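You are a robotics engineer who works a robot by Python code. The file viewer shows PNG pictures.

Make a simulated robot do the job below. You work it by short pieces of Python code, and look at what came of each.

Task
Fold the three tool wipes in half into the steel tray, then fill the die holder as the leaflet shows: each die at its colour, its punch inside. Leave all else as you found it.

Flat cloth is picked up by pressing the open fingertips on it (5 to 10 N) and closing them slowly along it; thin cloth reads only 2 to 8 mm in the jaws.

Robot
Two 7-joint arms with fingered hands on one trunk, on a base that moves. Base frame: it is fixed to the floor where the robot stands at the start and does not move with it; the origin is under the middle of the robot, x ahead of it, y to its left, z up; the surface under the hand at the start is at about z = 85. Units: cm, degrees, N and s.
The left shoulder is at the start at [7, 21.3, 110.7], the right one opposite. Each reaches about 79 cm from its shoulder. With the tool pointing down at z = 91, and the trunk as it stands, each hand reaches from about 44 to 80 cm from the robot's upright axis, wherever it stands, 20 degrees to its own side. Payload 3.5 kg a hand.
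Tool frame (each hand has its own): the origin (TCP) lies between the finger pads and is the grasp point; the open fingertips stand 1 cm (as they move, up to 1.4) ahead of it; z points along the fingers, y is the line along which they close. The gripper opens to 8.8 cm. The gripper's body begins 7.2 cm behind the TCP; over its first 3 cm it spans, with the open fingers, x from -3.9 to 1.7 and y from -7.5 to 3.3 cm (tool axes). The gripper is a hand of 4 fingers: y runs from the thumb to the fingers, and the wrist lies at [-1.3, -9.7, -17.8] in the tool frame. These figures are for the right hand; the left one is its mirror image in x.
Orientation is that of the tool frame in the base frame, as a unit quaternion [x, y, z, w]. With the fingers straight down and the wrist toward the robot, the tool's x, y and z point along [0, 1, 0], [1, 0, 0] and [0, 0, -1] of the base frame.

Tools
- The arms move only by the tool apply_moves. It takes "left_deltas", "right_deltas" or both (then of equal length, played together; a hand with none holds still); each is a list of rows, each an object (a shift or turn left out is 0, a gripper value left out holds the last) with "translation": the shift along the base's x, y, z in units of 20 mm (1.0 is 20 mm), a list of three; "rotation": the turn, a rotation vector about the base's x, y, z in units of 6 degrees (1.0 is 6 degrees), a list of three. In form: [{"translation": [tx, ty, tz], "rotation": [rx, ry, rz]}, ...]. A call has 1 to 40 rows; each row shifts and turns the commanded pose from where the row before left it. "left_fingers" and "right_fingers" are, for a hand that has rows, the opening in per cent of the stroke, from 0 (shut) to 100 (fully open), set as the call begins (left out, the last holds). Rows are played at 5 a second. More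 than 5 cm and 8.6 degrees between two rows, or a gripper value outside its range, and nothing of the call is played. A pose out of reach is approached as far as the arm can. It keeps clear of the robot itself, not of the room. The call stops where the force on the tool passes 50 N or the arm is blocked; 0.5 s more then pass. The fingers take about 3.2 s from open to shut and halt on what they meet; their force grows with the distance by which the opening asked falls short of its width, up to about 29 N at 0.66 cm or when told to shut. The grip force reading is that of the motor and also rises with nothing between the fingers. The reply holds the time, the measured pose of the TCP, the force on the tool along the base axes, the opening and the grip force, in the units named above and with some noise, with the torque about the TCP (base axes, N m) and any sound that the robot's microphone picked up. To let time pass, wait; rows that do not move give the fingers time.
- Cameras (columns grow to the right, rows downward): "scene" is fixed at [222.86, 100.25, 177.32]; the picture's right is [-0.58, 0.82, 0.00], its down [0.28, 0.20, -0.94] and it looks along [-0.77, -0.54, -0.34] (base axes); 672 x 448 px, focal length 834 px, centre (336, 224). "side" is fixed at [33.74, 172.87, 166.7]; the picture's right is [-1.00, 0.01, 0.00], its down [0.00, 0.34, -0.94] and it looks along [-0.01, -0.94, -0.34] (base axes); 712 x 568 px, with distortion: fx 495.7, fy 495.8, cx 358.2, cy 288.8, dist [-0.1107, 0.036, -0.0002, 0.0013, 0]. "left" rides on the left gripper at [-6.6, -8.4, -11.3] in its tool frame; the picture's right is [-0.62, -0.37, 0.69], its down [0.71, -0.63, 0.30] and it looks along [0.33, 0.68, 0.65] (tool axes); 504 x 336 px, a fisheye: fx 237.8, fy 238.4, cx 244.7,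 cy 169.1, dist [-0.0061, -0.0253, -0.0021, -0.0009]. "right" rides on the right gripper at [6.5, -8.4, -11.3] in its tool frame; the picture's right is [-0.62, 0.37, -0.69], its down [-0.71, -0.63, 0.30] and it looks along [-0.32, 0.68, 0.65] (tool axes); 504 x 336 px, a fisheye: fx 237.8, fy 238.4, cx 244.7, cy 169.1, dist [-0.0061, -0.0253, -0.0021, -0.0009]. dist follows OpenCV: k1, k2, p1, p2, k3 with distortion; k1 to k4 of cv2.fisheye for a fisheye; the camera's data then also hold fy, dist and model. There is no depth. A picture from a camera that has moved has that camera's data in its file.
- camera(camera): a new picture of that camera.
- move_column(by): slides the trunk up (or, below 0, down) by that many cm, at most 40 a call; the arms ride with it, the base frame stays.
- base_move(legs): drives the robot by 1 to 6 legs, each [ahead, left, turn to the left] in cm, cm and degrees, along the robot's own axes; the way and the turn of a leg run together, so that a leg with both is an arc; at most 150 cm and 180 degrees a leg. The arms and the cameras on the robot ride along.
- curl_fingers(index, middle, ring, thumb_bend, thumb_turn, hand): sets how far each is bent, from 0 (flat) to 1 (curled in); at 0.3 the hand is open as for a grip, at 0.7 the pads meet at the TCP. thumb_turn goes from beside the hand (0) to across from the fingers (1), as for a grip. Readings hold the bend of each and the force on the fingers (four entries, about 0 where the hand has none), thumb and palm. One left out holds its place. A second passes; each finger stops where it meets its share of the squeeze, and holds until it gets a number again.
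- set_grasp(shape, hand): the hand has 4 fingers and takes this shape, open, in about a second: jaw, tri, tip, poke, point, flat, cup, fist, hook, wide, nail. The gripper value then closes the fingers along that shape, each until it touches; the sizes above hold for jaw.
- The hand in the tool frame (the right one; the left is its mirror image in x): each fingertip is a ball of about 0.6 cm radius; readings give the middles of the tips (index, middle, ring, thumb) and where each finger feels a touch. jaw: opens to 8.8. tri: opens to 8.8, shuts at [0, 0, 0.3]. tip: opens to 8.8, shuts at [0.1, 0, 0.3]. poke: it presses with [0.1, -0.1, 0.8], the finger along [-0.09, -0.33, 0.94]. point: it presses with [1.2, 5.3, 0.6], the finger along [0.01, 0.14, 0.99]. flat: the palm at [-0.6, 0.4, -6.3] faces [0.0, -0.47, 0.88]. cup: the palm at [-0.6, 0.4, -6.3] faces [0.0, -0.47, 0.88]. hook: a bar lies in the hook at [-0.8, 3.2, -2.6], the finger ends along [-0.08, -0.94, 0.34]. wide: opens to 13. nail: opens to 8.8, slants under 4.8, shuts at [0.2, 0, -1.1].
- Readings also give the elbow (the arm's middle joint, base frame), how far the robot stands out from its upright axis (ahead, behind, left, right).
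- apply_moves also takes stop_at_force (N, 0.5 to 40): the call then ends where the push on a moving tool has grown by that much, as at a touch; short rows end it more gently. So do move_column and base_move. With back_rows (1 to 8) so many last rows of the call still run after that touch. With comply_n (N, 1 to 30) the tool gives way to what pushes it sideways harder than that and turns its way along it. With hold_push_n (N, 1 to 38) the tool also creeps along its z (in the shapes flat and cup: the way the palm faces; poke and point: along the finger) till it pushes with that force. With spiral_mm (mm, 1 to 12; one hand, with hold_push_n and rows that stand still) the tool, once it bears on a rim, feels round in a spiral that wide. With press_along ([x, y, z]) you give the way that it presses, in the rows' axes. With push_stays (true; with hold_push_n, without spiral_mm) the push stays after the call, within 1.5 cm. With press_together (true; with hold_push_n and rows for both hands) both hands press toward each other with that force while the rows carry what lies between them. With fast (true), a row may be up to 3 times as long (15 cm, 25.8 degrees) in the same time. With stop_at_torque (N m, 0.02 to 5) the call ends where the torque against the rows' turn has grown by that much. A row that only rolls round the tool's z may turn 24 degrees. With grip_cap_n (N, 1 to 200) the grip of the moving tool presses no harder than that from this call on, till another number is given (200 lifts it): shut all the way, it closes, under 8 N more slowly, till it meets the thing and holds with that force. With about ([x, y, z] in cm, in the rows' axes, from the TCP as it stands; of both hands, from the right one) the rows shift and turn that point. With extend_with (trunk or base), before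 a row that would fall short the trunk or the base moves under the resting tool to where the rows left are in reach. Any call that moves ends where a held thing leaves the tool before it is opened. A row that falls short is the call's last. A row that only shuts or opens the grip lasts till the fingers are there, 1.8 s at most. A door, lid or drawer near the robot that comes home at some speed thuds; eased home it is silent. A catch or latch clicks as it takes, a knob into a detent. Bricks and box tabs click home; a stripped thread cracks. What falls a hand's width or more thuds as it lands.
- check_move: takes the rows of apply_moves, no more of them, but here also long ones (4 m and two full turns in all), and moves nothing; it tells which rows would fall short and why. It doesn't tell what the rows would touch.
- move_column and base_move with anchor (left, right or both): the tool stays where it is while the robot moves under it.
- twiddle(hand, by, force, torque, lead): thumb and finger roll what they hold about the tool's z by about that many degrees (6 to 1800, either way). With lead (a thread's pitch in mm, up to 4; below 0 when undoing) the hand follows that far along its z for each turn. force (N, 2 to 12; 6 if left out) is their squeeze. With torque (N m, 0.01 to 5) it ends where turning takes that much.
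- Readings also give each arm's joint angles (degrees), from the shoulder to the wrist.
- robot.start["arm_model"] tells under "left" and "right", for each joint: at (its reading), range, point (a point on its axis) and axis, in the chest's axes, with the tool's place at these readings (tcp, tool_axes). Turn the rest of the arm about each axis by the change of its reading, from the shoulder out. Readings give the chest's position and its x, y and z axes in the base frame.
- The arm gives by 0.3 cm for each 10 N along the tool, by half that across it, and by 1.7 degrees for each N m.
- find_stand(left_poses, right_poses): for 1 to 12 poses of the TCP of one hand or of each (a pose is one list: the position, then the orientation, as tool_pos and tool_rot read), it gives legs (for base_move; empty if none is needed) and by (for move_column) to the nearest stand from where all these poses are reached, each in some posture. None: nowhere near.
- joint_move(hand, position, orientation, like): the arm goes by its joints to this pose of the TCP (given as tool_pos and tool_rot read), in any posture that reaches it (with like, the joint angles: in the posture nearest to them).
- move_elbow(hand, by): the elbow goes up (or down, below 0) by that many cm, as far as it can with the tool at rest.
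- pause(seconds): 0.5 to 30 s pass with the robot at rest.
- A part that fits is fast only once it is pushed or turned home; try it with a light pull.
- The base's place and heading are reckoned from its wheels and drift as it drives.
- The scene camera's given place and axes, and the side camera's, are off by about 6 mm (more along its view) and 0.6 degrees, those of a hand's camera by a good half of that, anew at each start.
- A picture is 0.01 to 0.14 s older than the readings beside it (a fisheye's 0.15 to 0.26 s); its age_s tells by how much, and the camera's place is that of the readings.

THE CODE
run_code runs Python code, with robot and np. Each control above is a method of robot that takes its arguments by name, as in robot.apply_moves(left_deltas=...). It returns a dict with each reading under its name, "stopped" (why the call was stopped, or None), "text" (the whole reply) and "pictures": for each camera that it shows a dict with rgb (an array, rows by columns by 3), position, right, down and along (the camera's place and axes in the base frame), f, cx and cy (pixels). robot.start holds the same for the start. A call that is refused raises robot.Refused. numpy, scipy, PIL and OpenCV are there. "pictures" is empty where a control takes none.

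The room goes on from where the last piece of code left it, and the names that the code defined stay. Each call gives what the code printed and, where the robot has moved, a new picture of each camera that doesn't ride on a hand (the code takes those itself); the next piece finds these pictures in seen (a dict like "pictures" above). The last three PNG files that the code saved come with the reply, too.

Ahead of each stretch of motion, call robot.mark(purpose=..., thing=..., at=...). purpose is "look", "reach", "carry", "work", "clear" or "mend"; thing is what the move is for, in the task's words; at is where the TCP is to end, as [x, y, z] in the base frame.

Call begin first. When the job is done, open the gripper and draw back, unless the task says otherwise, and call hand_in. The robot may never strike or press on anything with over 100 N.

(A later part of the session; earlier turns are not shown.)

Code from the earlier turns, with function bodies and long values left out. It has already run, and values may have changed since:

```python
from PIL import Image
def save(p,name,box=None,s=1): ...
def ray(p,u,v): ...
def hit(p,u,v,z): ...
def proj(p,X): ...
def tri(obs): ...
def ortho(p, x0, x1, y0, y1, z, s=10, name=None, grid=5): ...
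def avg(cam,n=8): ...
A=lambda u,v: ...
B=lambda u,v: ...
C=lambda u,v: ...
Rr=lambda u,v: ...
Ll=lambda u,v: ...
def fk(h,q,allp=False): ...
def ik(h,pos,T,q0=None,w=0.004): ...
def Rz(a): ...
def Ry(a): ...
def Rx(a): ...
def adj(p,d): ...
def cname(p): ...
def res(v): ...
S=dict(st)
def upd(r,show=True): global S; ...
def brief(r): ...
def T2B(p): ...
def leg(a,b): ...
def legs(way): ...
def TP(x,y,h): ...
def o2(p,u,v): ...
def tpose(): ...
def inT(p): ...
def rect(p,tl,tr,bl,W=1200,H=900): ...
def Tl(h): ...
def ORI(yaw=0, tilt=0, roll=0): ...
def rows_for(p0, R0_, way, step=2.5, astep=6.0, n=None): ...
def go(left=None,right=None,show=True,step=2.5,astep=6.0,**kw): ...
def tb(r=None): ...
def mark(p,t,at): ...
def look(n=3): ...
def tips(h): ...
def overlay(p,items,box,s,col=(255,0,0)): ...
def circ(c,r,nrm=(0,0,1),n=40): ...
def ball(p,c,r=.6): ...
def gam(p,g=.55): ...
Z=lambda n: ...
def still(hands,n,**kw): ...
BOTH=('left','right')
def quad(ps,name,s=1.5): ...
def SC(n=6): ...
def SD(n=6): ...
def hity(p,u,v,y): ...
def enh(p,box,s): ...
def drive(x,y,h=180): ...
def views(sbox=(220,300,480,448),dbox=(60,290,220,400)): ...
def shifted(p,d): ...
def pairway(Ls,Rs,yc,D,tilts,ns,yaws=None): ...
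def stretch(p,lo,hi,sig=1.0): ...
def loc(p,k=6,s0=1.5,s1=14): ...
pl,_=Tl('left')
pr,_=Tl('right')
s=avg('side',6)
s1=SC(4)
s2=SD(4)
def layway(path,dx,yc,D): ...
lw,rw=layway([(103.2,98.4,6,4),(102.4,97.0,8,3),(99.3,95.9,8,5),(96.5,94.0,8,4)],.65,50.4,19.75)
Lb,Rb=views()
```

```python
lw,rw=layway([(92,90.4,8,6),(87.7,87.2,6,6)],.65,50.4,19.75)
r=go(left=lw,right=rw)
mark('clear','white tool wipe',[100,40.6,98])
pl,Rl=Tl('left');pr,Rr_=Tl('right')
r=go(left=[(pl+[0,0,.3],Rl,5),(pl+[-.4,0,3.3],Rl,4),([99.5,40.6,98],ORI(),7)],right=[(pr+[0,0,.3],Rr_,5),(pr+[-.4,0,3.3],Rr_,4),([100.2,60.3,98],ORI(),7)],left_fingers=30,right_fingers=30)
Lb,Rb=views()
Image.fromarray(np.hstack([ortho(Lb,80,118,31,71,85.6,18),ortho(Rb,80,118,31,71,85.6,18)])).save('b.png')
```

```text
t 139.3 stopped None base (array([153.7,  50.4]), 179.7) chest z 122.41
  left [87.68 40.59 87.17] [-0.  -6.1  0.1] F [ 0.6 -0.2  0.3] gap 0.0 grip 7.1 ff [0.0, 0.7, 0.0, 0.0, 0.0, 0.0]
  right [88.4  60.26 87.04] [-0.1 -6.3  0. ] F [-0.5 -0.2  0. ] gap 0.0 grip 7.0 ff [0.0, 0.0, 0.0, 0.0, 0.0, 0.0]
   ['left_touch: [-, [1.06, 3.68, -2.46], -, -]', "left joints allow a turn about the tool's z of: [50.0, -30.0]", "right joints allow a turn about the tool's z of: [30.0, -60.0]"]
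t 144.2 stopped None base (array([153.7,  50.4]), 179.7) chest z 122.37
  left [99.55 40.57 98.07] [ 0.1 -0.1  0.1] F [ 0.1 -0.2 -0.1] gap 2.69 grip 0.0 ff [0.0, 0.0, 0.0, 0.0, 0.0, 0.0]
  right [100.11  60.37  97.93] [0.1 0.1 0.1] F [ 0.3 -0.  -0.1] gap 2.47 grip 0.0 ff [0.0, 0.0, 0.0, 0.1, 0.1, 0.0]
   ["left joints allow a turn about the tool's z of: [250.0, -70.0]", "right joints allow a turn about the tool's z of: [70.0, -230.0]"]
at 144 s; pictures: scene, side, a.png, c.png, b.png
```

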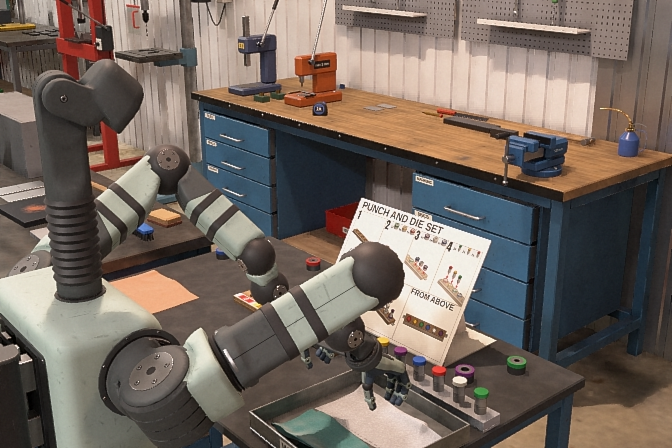

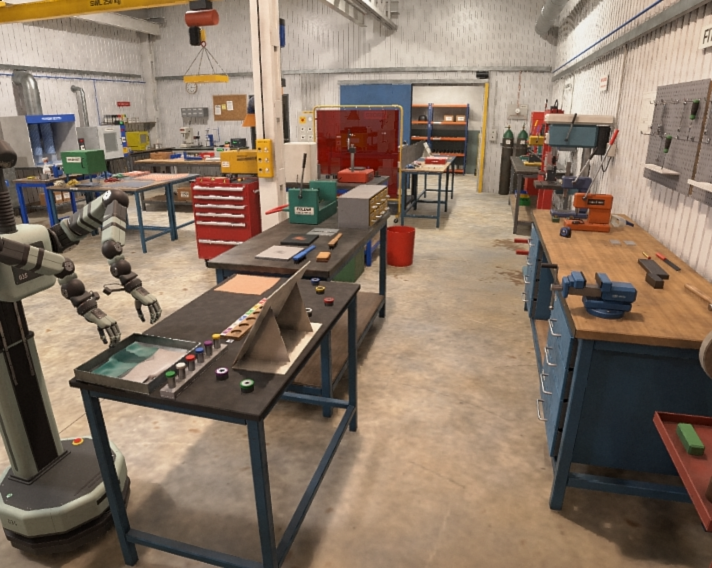

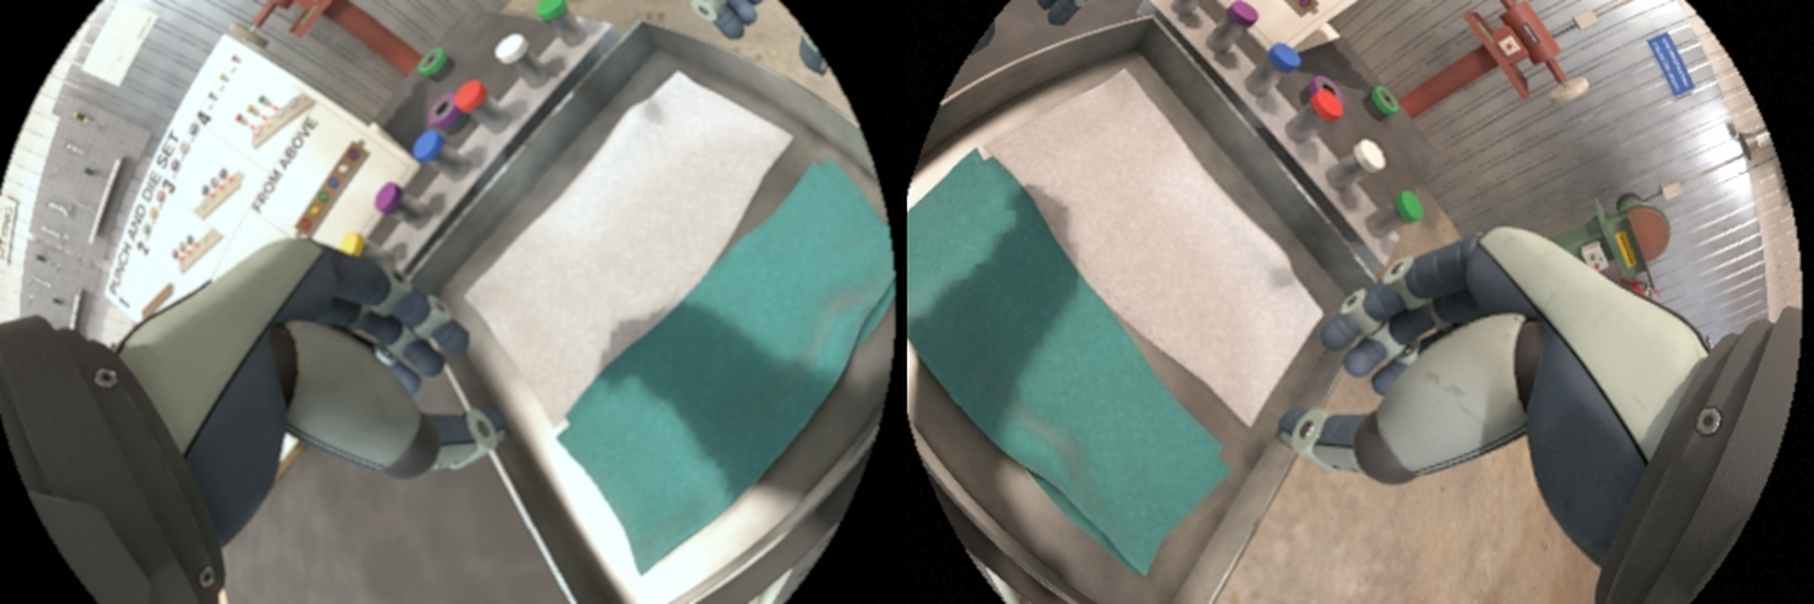

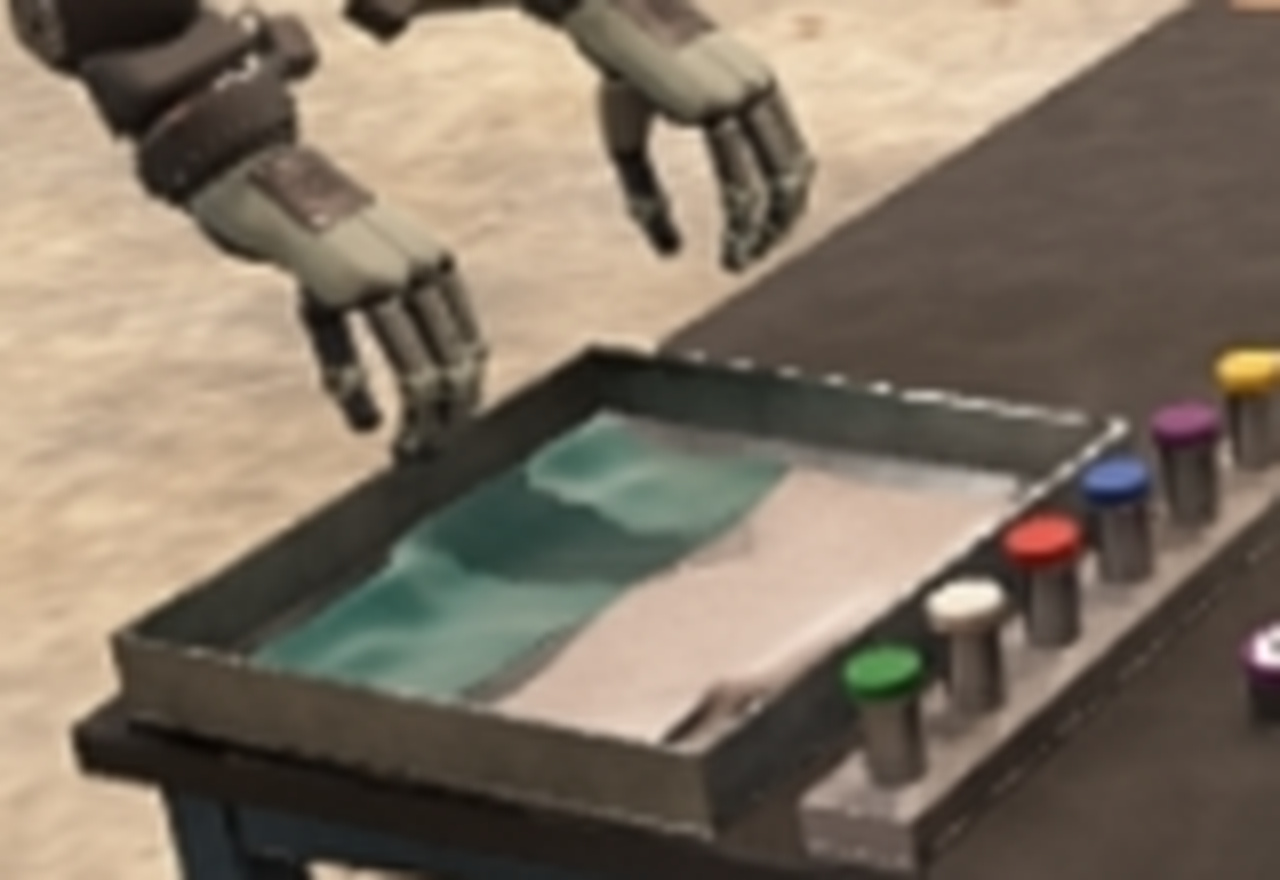

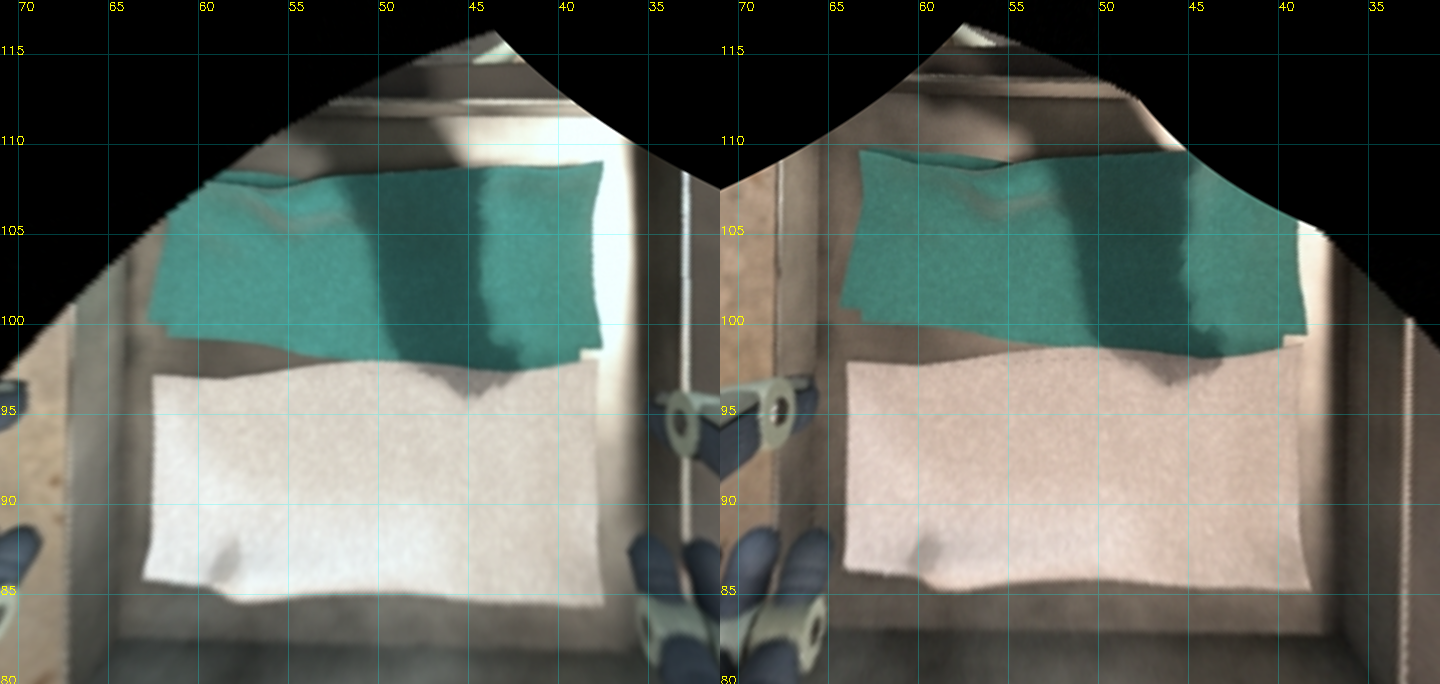

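```python
mark('reach','orange tool wipe',[100.4,-46.5,86])
r=drive(154.5,-37.0)
Lb,Rb=look(4)
quad([(gam(Lb,.8),gam(Rb,.8))],'a.png',1.8)
Image.fromarray(np.hstack([ortho(Lb,80,120,-57,-17,85.1,18),ortho(Rb,80,120,-57,-17,85.1,18)])).save('b.png')
```

```text
t 148.7 stopped None base (array([154. , -34.9]), 179.9) chest z 122.35
  left [ 99.9  -44.98  98.03] [ 0.2 -0.1  0. ] F [ 0.1 -0.3 -0.2] gap 2.69 grip 0.0 ff [0.1, 0.0, 0.1, 0.0, 0.0, 0.0]
  right [100.54 -25.2   97.97] [0.2 0.1 0. ] F [-0.1 -0.1  0. ] gap 2.47 grip 0.1 ff [0.0, 0.1, 0.0, 0.0, 0.1, 0.1]
at 149 s; pictures: scene, side, a.png, b.png
```

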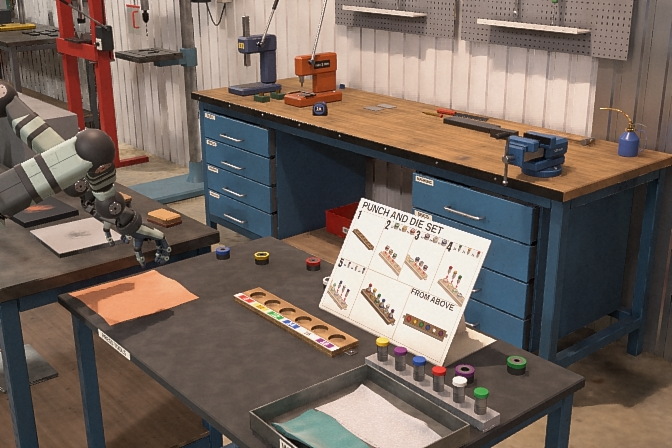

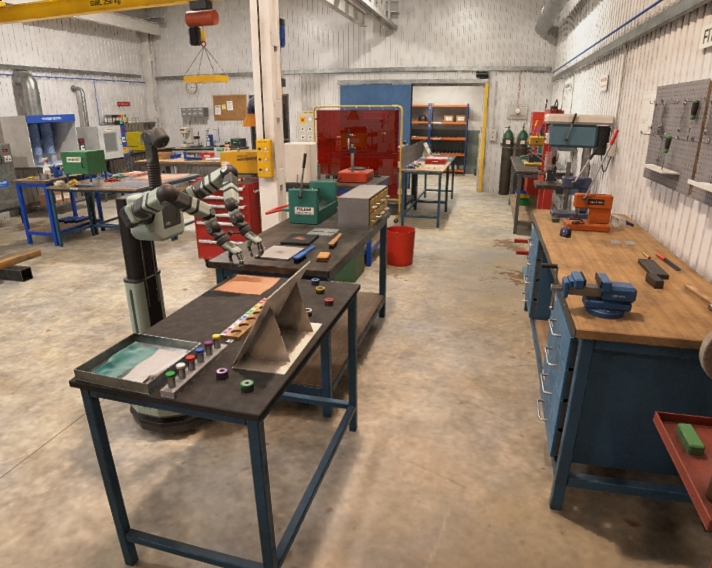

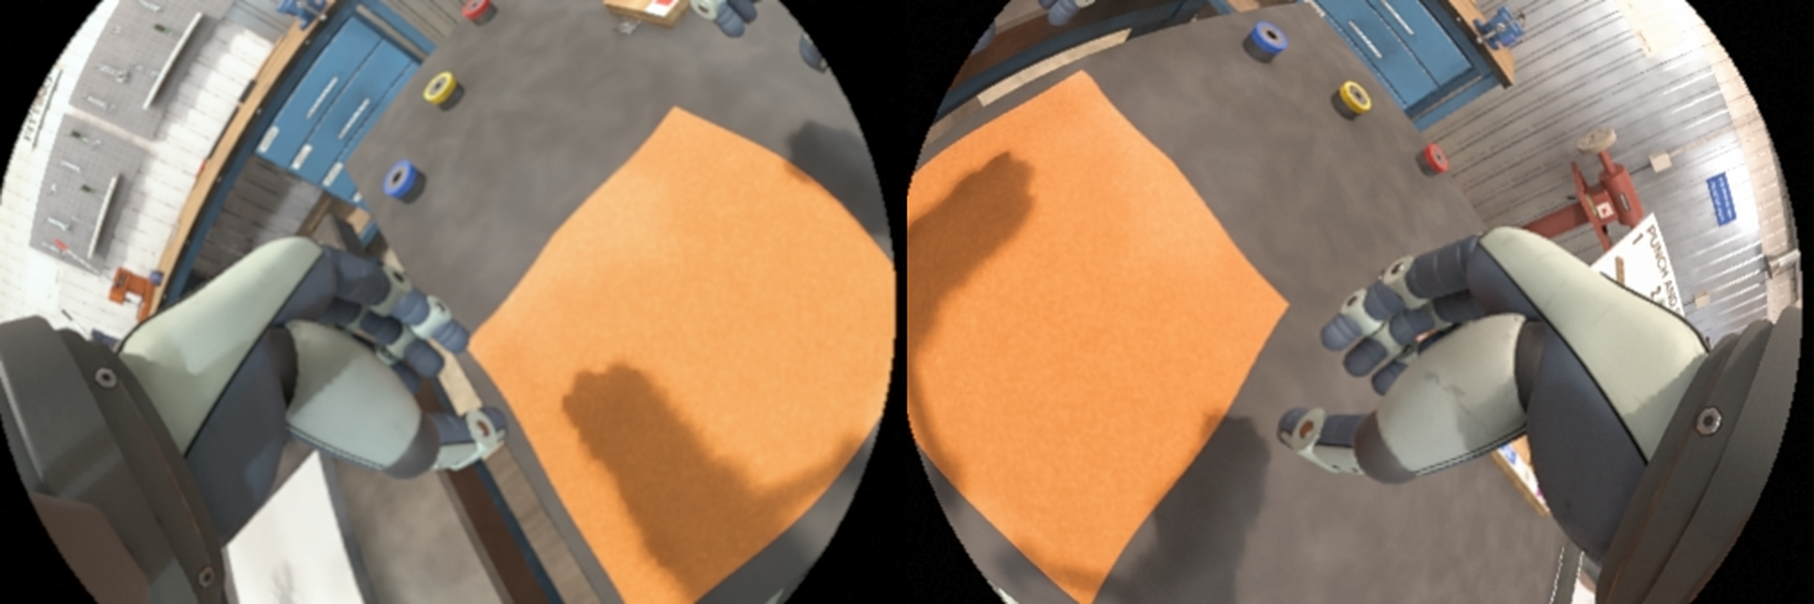

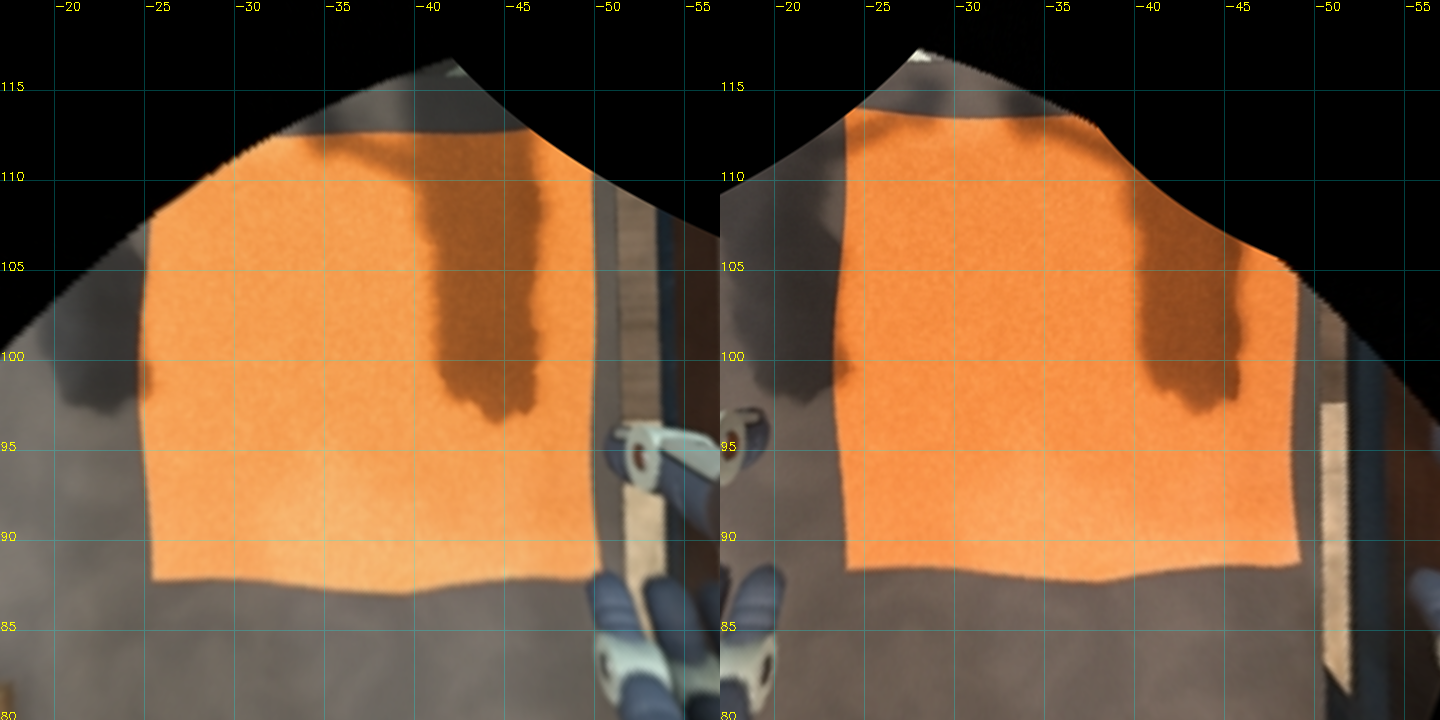

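```python
mark('reach','orange tool wipe',[100.4,-46.6,86])
r=go(left=[([100.4,-46.6,86.6],ORI(),9)],right=[([101.05,-26.75,86.45],ORI(),9)],left_fingers=81,right_fingers=81)
r=still(BOTH,7,hold_push_n=4)
La,Ra=look(2)
mark('work','orange tool wipe',[100.4,-46.6,86])
r=still(BOTH,4,hold_push_n=4,left_fingers=52,right_fingers=52)
print(tips('left').round(2),tips('right').round(2))
Lb,Rb=look(6)
quad([(La,Ra),(Lb,Rb)],'a.png',1.5)
Image.fromarray(np.vstack([np.hstack([ortho(f(p),82,116,-57,-17,85.6,18) for p in(Lb,Rb)]) for f in(lambda p:p,lambda p:loc(p,4))])).save('b.png')
s=avg('scene',10);save(s,'c.png',(55,240,210,335),9)
```

```text
t 151.6 stopped None base (array([154.2, -35.1]), 179.7) chest z 122.34
  left [100.43 -46.36  86.64] [-0.2 -0.   0. ] F [-0.  -0.3  0. ] gap 7.03 grip 0.1 ff [0.0, 0.1, 0.0, 0.0, 0.0, 0.1]
  right [101.05 -26.63  86.5 ] [0.  0.3 0.2] F [ 0.1  0.2 -0.1] gap 7.22 grip 0.1 ff [0.1, 0.1, 0.0, 0.1, 0.0, 0.0]
   ["left joints allow a turn about the tool's z of: [150.0, -80.0]", "right joints allow a turn about the tool's z of: [70.0, -160.0]"]
t 153.5 stopped None base (array([154.2, -35.1]), 179.7) chest z 122.36
  left [100.44 -46.38  86.13] [-0.2  0.5  0. ] F [ 0.4 -0.6  4.2] gap 7.03 grip 0.1 ff [0.0, 0.0, 0.0, 0.0, 0.0, 0.0]
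  right [100.99 -26.6   85.83] [-0.2  0.1  0. ] F [ 0.2 -0.1  3.6] gap 6.72 grip 0.1 ff [0.0, 0.1, 0.1, 0.0, 0.0, 0.0]
   ['left_mean force: [-0.01, -0.41, 2.29]', 'right_mean force: [0.14, 0.03, 1.66]', "left joints allow a turn about the tool's z of: [150.0, -80.0]", "right joints allow a turn about the tool's z of: [70.0, -150.0]"]
t 155.6 stopped None base (array([154.2, -35.1]), 179.7) chest z 122.36
  left [100.36 -46.36  86.11] [-0.2  0.5  0. ] F [-2.2 -0.1  3.1] gap 3.62 grip 0.1 ff [0.1, 0.0, 0.0, 0.0, 0.0, 0.0]
  right [100.99 -26.64  85.92] [-0.3 -0.   0. ] F [ 0.1 -0.4  5.7] gap 3.38 grip 0.8 ff [0.0, 0.1, 0.0, 0.0, 0.0, 0.0]
   ['left_mean force: [-1.31, 0.31, 3.72]', 'right_mean force: [0.52, -0.49, 4.85]', "left joints allow a turn about the tool's z of: [150.0, -80.0]", "right joints allow a turn about the tool's z of: [70.0, -150.0]"]
[[ 98.31 -45.84  85.89]
 [ 97.57 -47.25  85.86]
 [ 98.53 -48.66  86.17]
 [102.57 -46.3   85.84]] [[ 98.89 -27.1   85.66]
 [ 98.18 -25.76  85.67]
 [ 99.08 -24.36  85.94]
 [103.16 -26.68  85.61]]
at 156 s; pictures: scene, side, a.png, b.png, c.png
```

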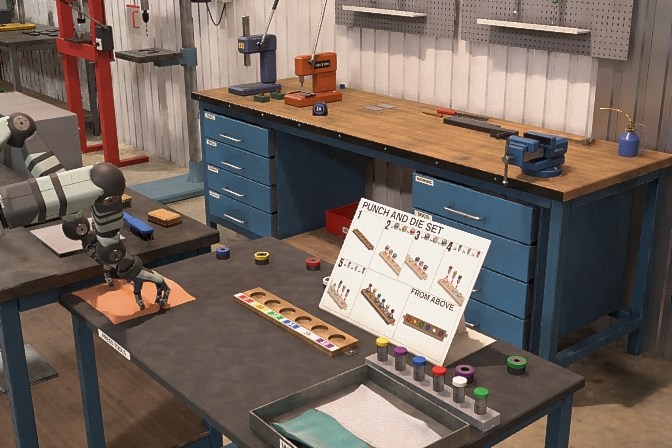

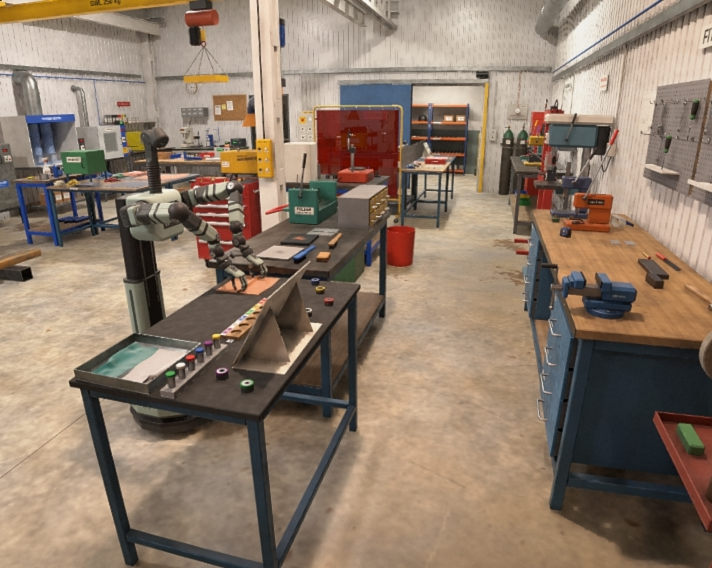

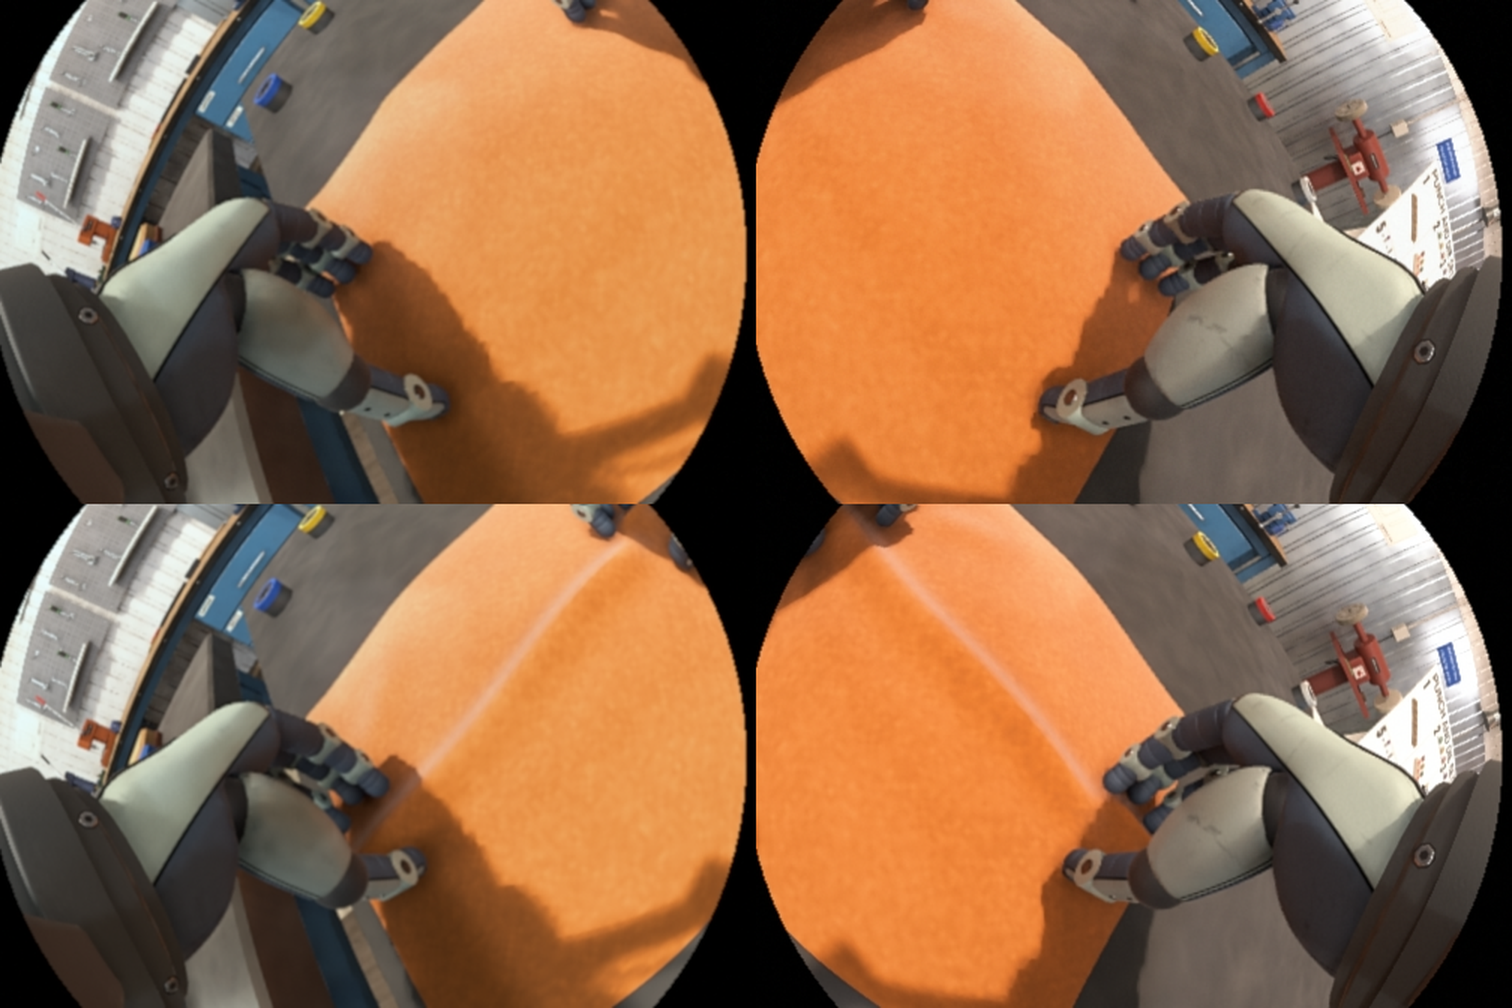

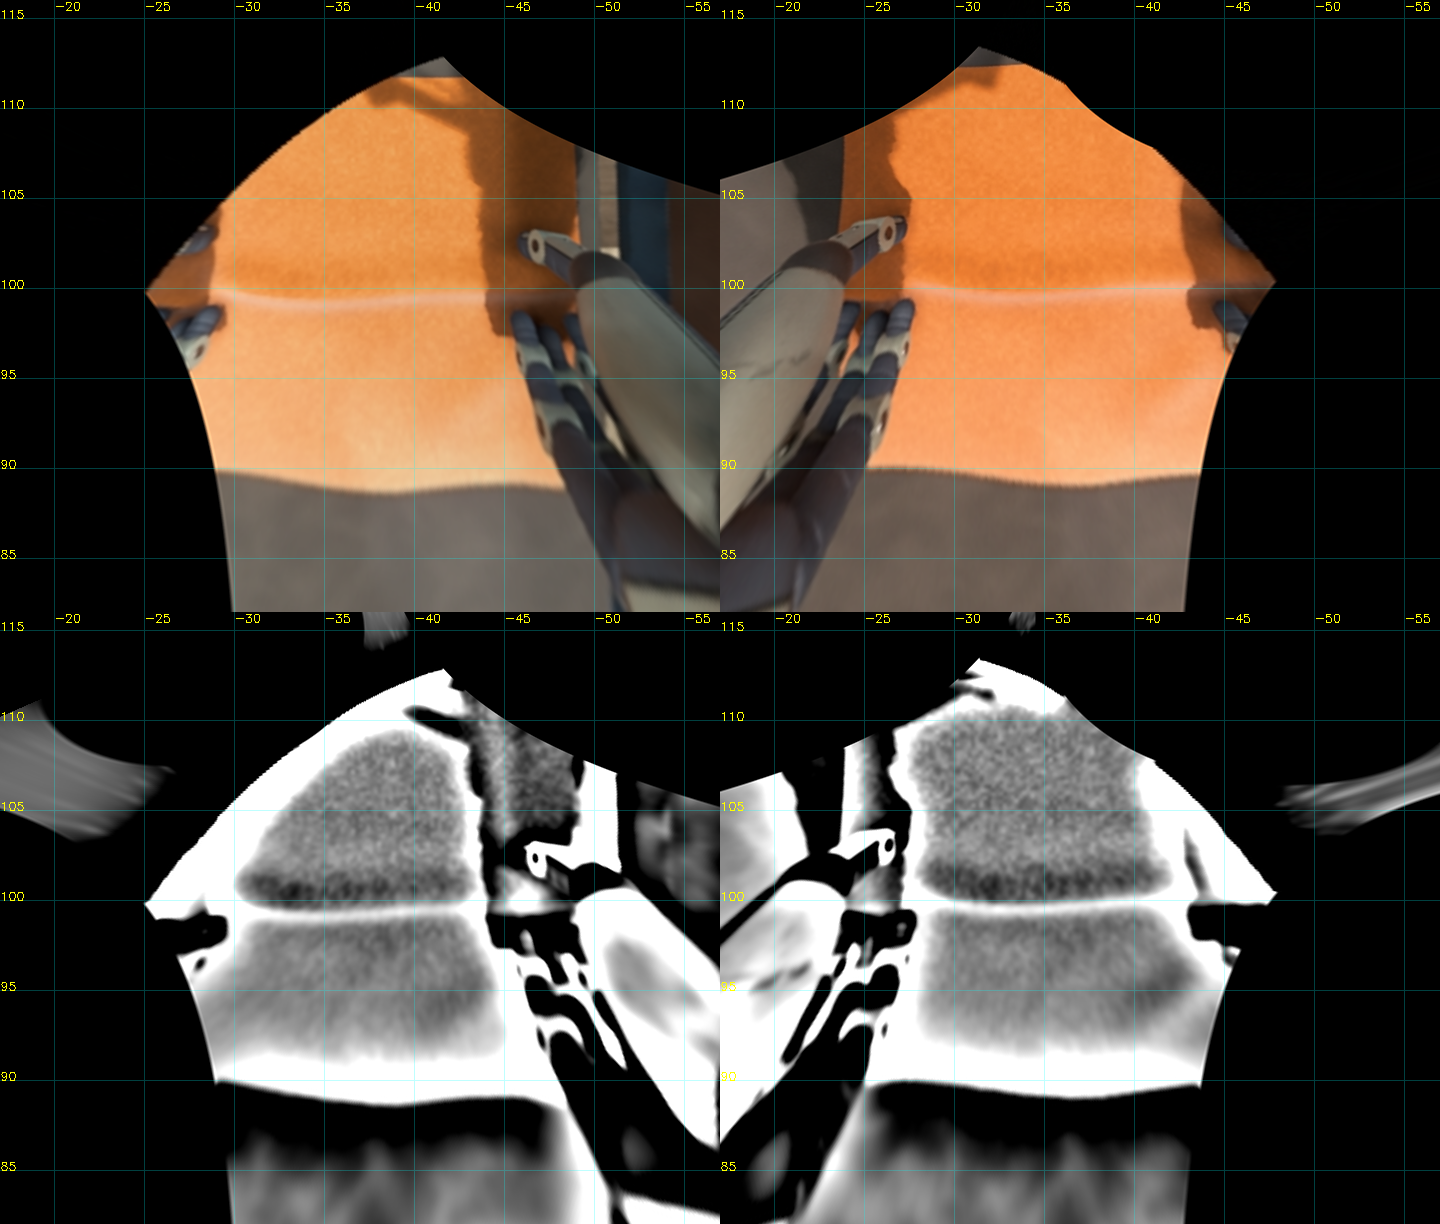

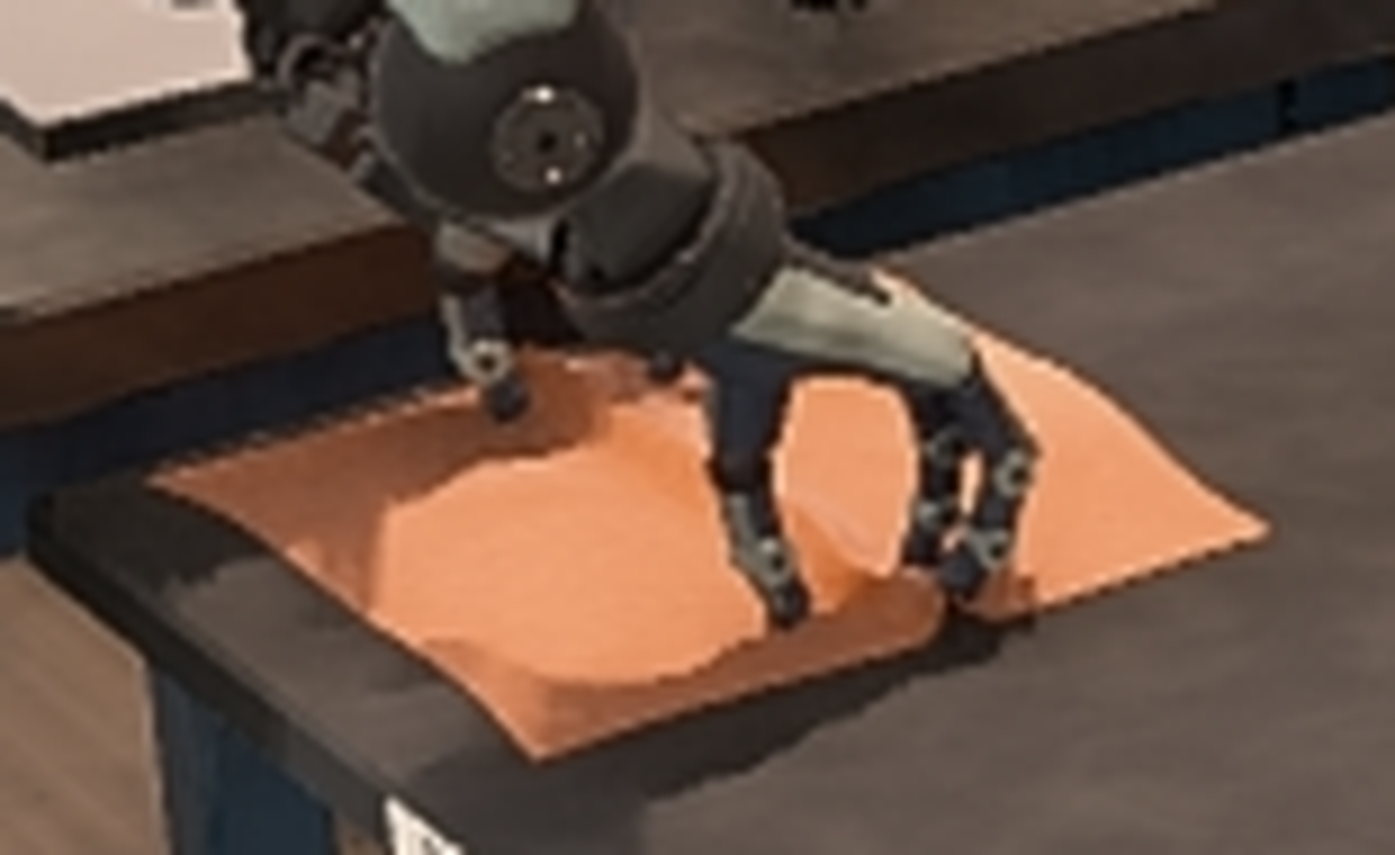

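```python
r=still(BOTH,6,hold_push_n=2,left_fingers=0,right_fingers=0,grip_cap_n=7)
print(S['left_fingertips'],S['right_fingertips'])
La,Ra=look(2)
mark('carry','orange tool wipe',[100.4,-46.2,103])
pl,_=Tl('left');pr,_=Tl('right')
r=go(left=[(pl+[0,0.05,3],ORI(),4),([100.4,pl[1]+.1,103],ORI(),9)],right=[(pr+[0,-.05,3],ORI(),4),([101.0,pr[1]-.1,102.8],ORI(),9)])
Lb,Rb=look(3)
quad([(La,Ra),(Lb,Rb)],'a.png',1.5)
s=avg('scene',6);save(s,'b.png',(55,190,215,335),6)
s=avg('side',6);save(s,'c.png',(200,230,290,310),10)
```

```text
t 157.1 stopped stopped in row 1 (right hand): the held thing left the tool; the commanded pose is now the measured one base (array([154.2, -35.1]), 179.7) chest z 122.35
  left [100.49 -46.35  86.17] [-0.2 -0.  -0.1] F [-0.1 -0.2  0.2] gap 2.16 grip 0.1 ff [0.1, 0.0, 0.0, 0.0, 0.0, 0.0]
  right [100.98 -26.63  85.94] [-0.2 -0.1  0.2] F [ 0.3 -0.5  2. ] gap 1.75 grip 0.2 ff [0.1, 0.0, 0.0, 0.0, 0.0, 0.1]
   ["left joints allow a turn about the tool's z of: [150.0, -80.0]", "right joints allow a turn about the tool's z of: [70.0, -150.0]", 'stopped in row 1 (right hand): the held thing left the tool; the commanded pose is now the measured one']
[[-0.51, 1.52, 0.31], [0.91, 1.77, 0.36], [2.37, 1.43, 0.03], [0.07, -1.82, 0.3]] [[0.47, 1.37, 0.45], [-0.9, 1.89, 0.24], [-2.33, 1.22, 0.1], [-0.01, -1.48, 0.27]]
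t 160.3 stopped None base (array([154.2, -35.1]), 179.7) chest z 122.39
  left [100.39 -46.23 103.02] [ 0.3 -0.1  0. ] F [-0.1  1.3 -0.3] gap 0.0 grip 6.6 ff [0.0, 0.0, 0.1, 0.0, 0.0, 0.0]
  right [101.01 -26.72 102.8 ] [-0.1  0.2  0. ] F [-0.2 -1.8 -0.5] gap 0.0 grip 7.3 ff [0.1, 0.0, 0.0, 0.0, 0.0, 0.0]
   ["left joints allow a turn about the tool's z of: [250.0, -70.0]", "right joints allow a turn about the tool's z of: [70.0, -230.0]"]
at 162 s; pictures: scene, side, a.png, b.png, c.png
```

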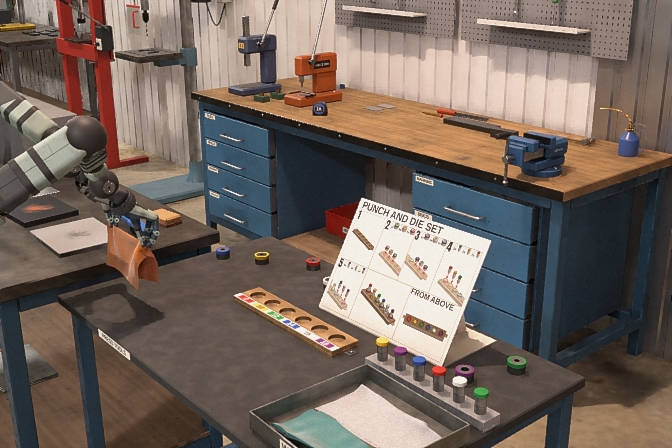

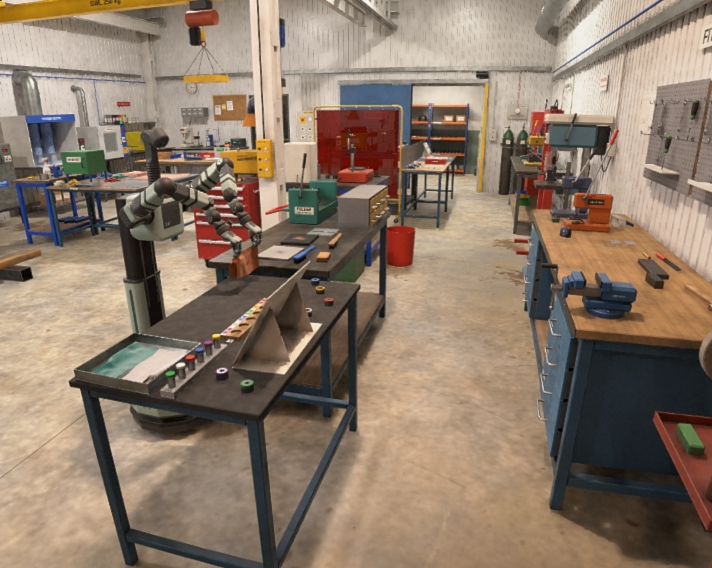

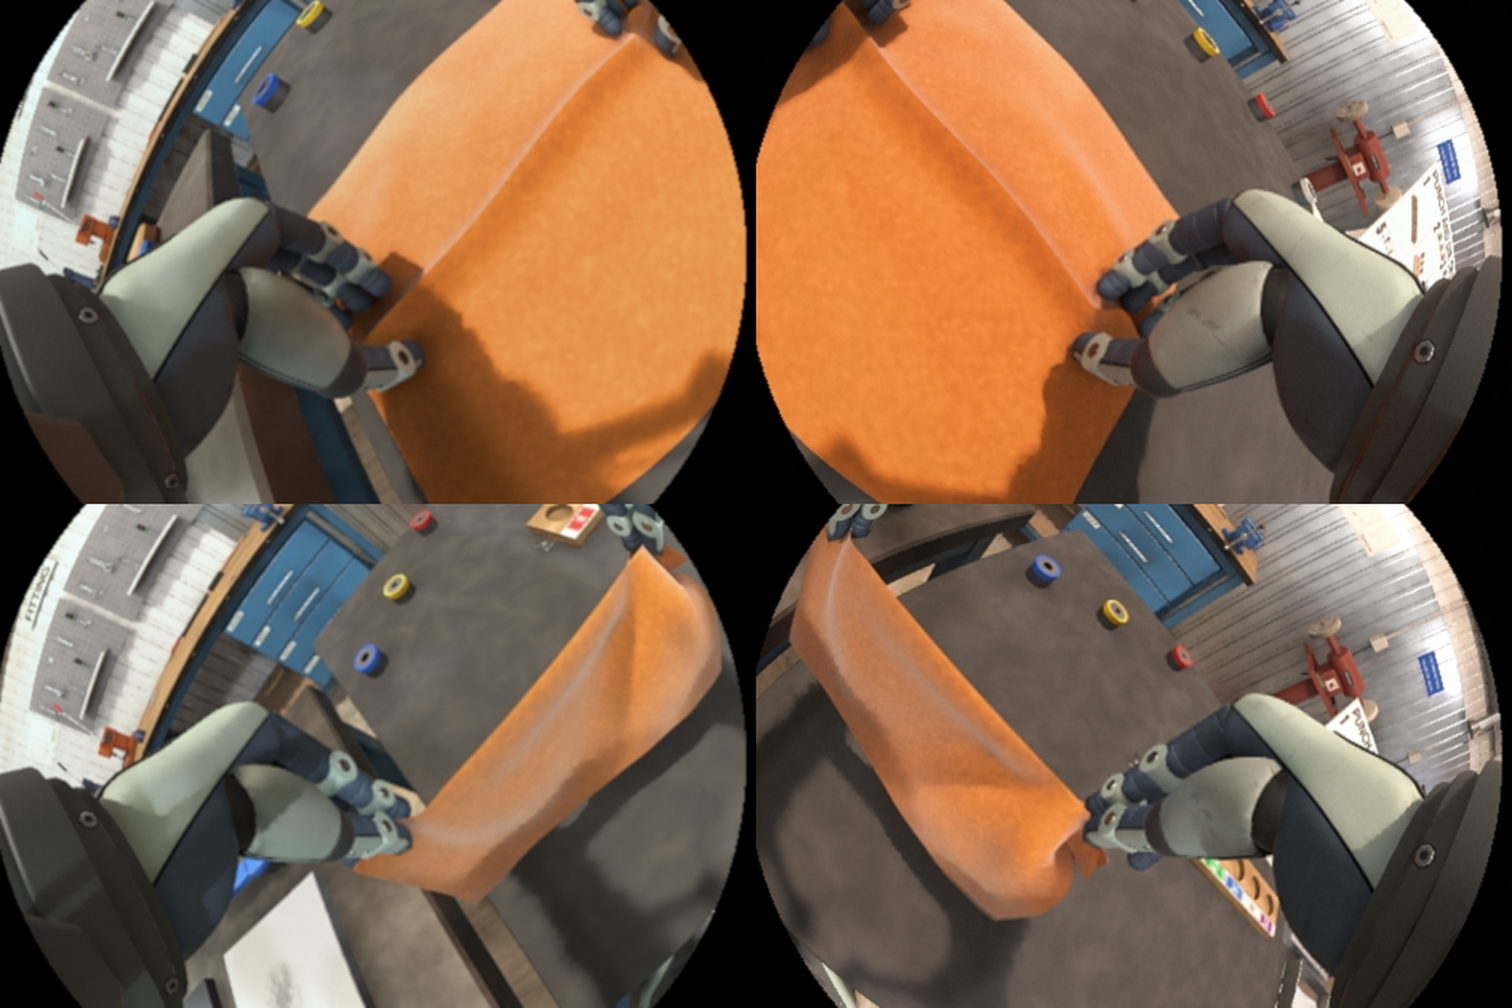

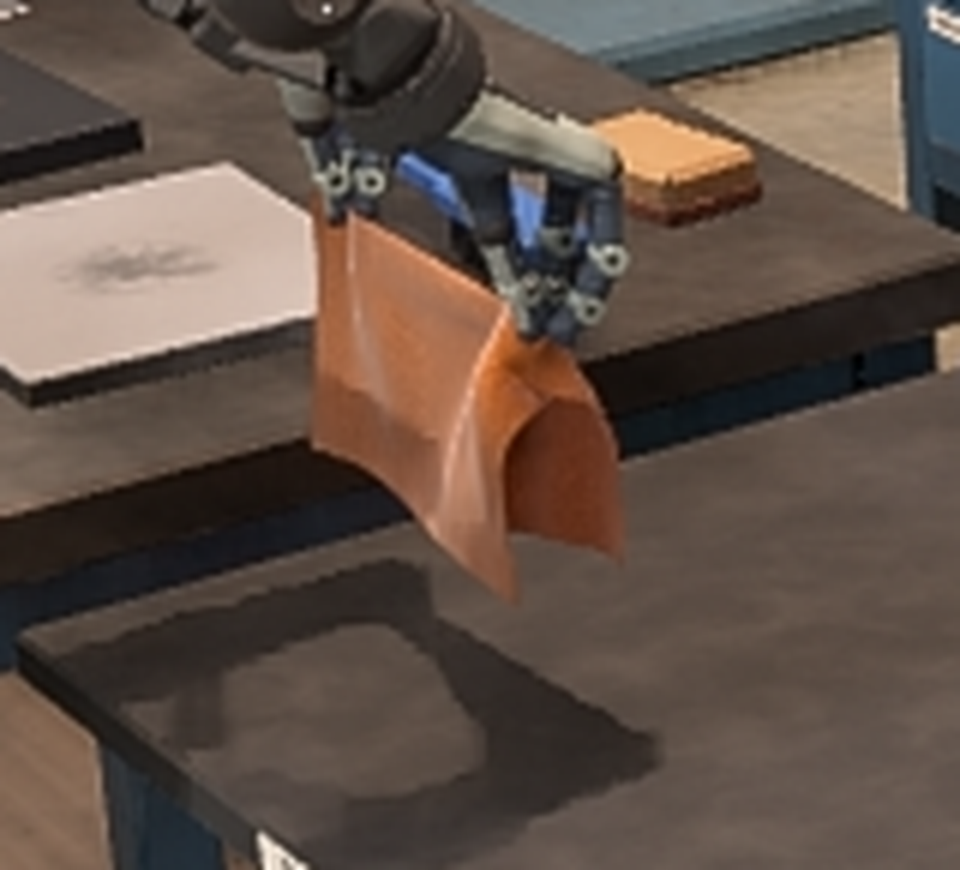

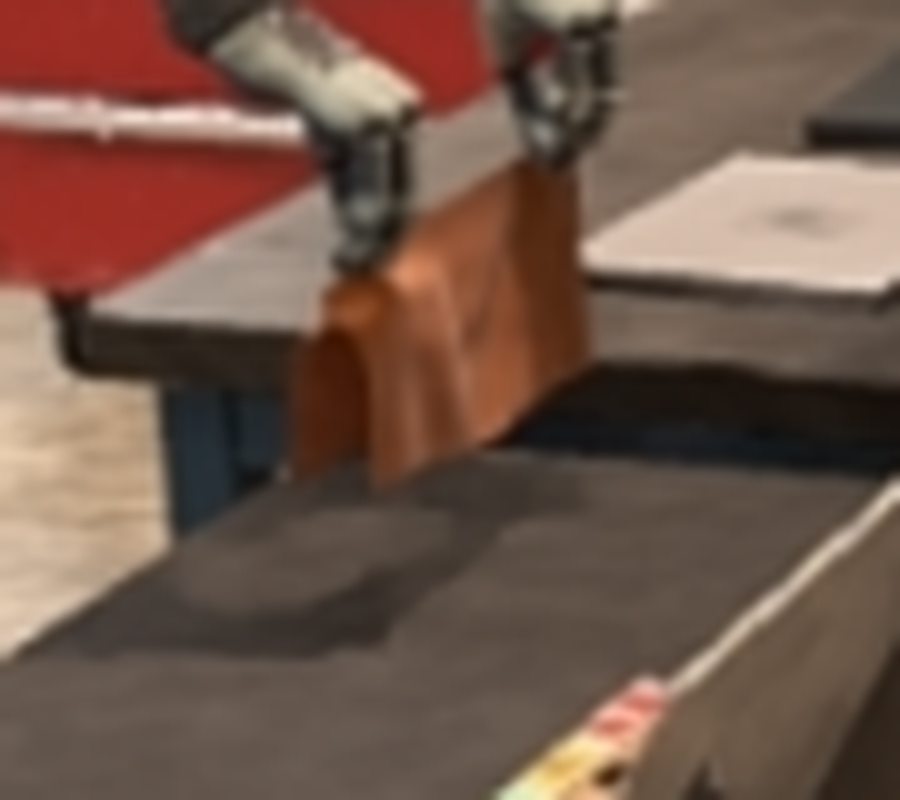

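```python
pl,Rl=Tl('left');pr,Rr_=Tl('right')
r=go(left=[(pl+[0,.15,.3],Rl,2)],right=[(pr+[0,-.2,.5],Rr_,2)])
mark('carry','orange tool wipe',[91.3,40.7,88.2])
r=drive(156,52.0)
Lb,Rb=look(2)
quad([(gam(Lb,.8),gam(Rb,.8))],'a.png',1.8)
Image.fromarray(np.hstack([ortho(Lb,75,125,28,74,88.6,15),ortho(Rb,75,125,28,74,88.6,15)])).save('o.png')
s=avg('scene',4);save(s,'b.png',(220,300,480,448),5)
```

```text
t 163.0 stopped None base (array([154.2, -35.1]), 179.7) chest z 122.4
  left [100.29 -46.09 103.3 ] [-0.1  0.1  0. ] F [-0.   0.4 -0.3] gap 0.0 grip 6.9 ff [0.0, 0.0, 0.0, 0.0, 0.0, 0.0]
  right [101.04 -26.88 103.16] [-0.1  0.2  0. ] F [-0.  -0.7 -0.3] gap 0.0 grip 6.9 ff [0.1, 0.1, 0.0, 0.0, 0.0, 0.1]
   ["left joints allow a turn about the tool's z of: [250.0, -60.0]", "right joints allow a turn about the tool's z of: [60.0, -230.0]"]
t 168.3 stopped None base (array([155.9,  52. ]), 179.3) chest z 122.4
  left [102.13  41.04 103.31] [-0.1  0.2 -0.4] F [-0.2  0.3 -0.2] gap 0.0 grip 6.4 ff [0.0, 0.1, 0.0, 0.1, 0.0, 0.1]
  right [103.    60.22 103.22] [-0.1  0.2 -0.4] F [ 0.3 -0.7 -0.1] gap 0.0 grip 6.9 ff [0.1, 0.0, 0.0, 0.0, 0.1, 0.1]
at 169 s; pictures: scene, side, a.png, o.png, b.png
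```

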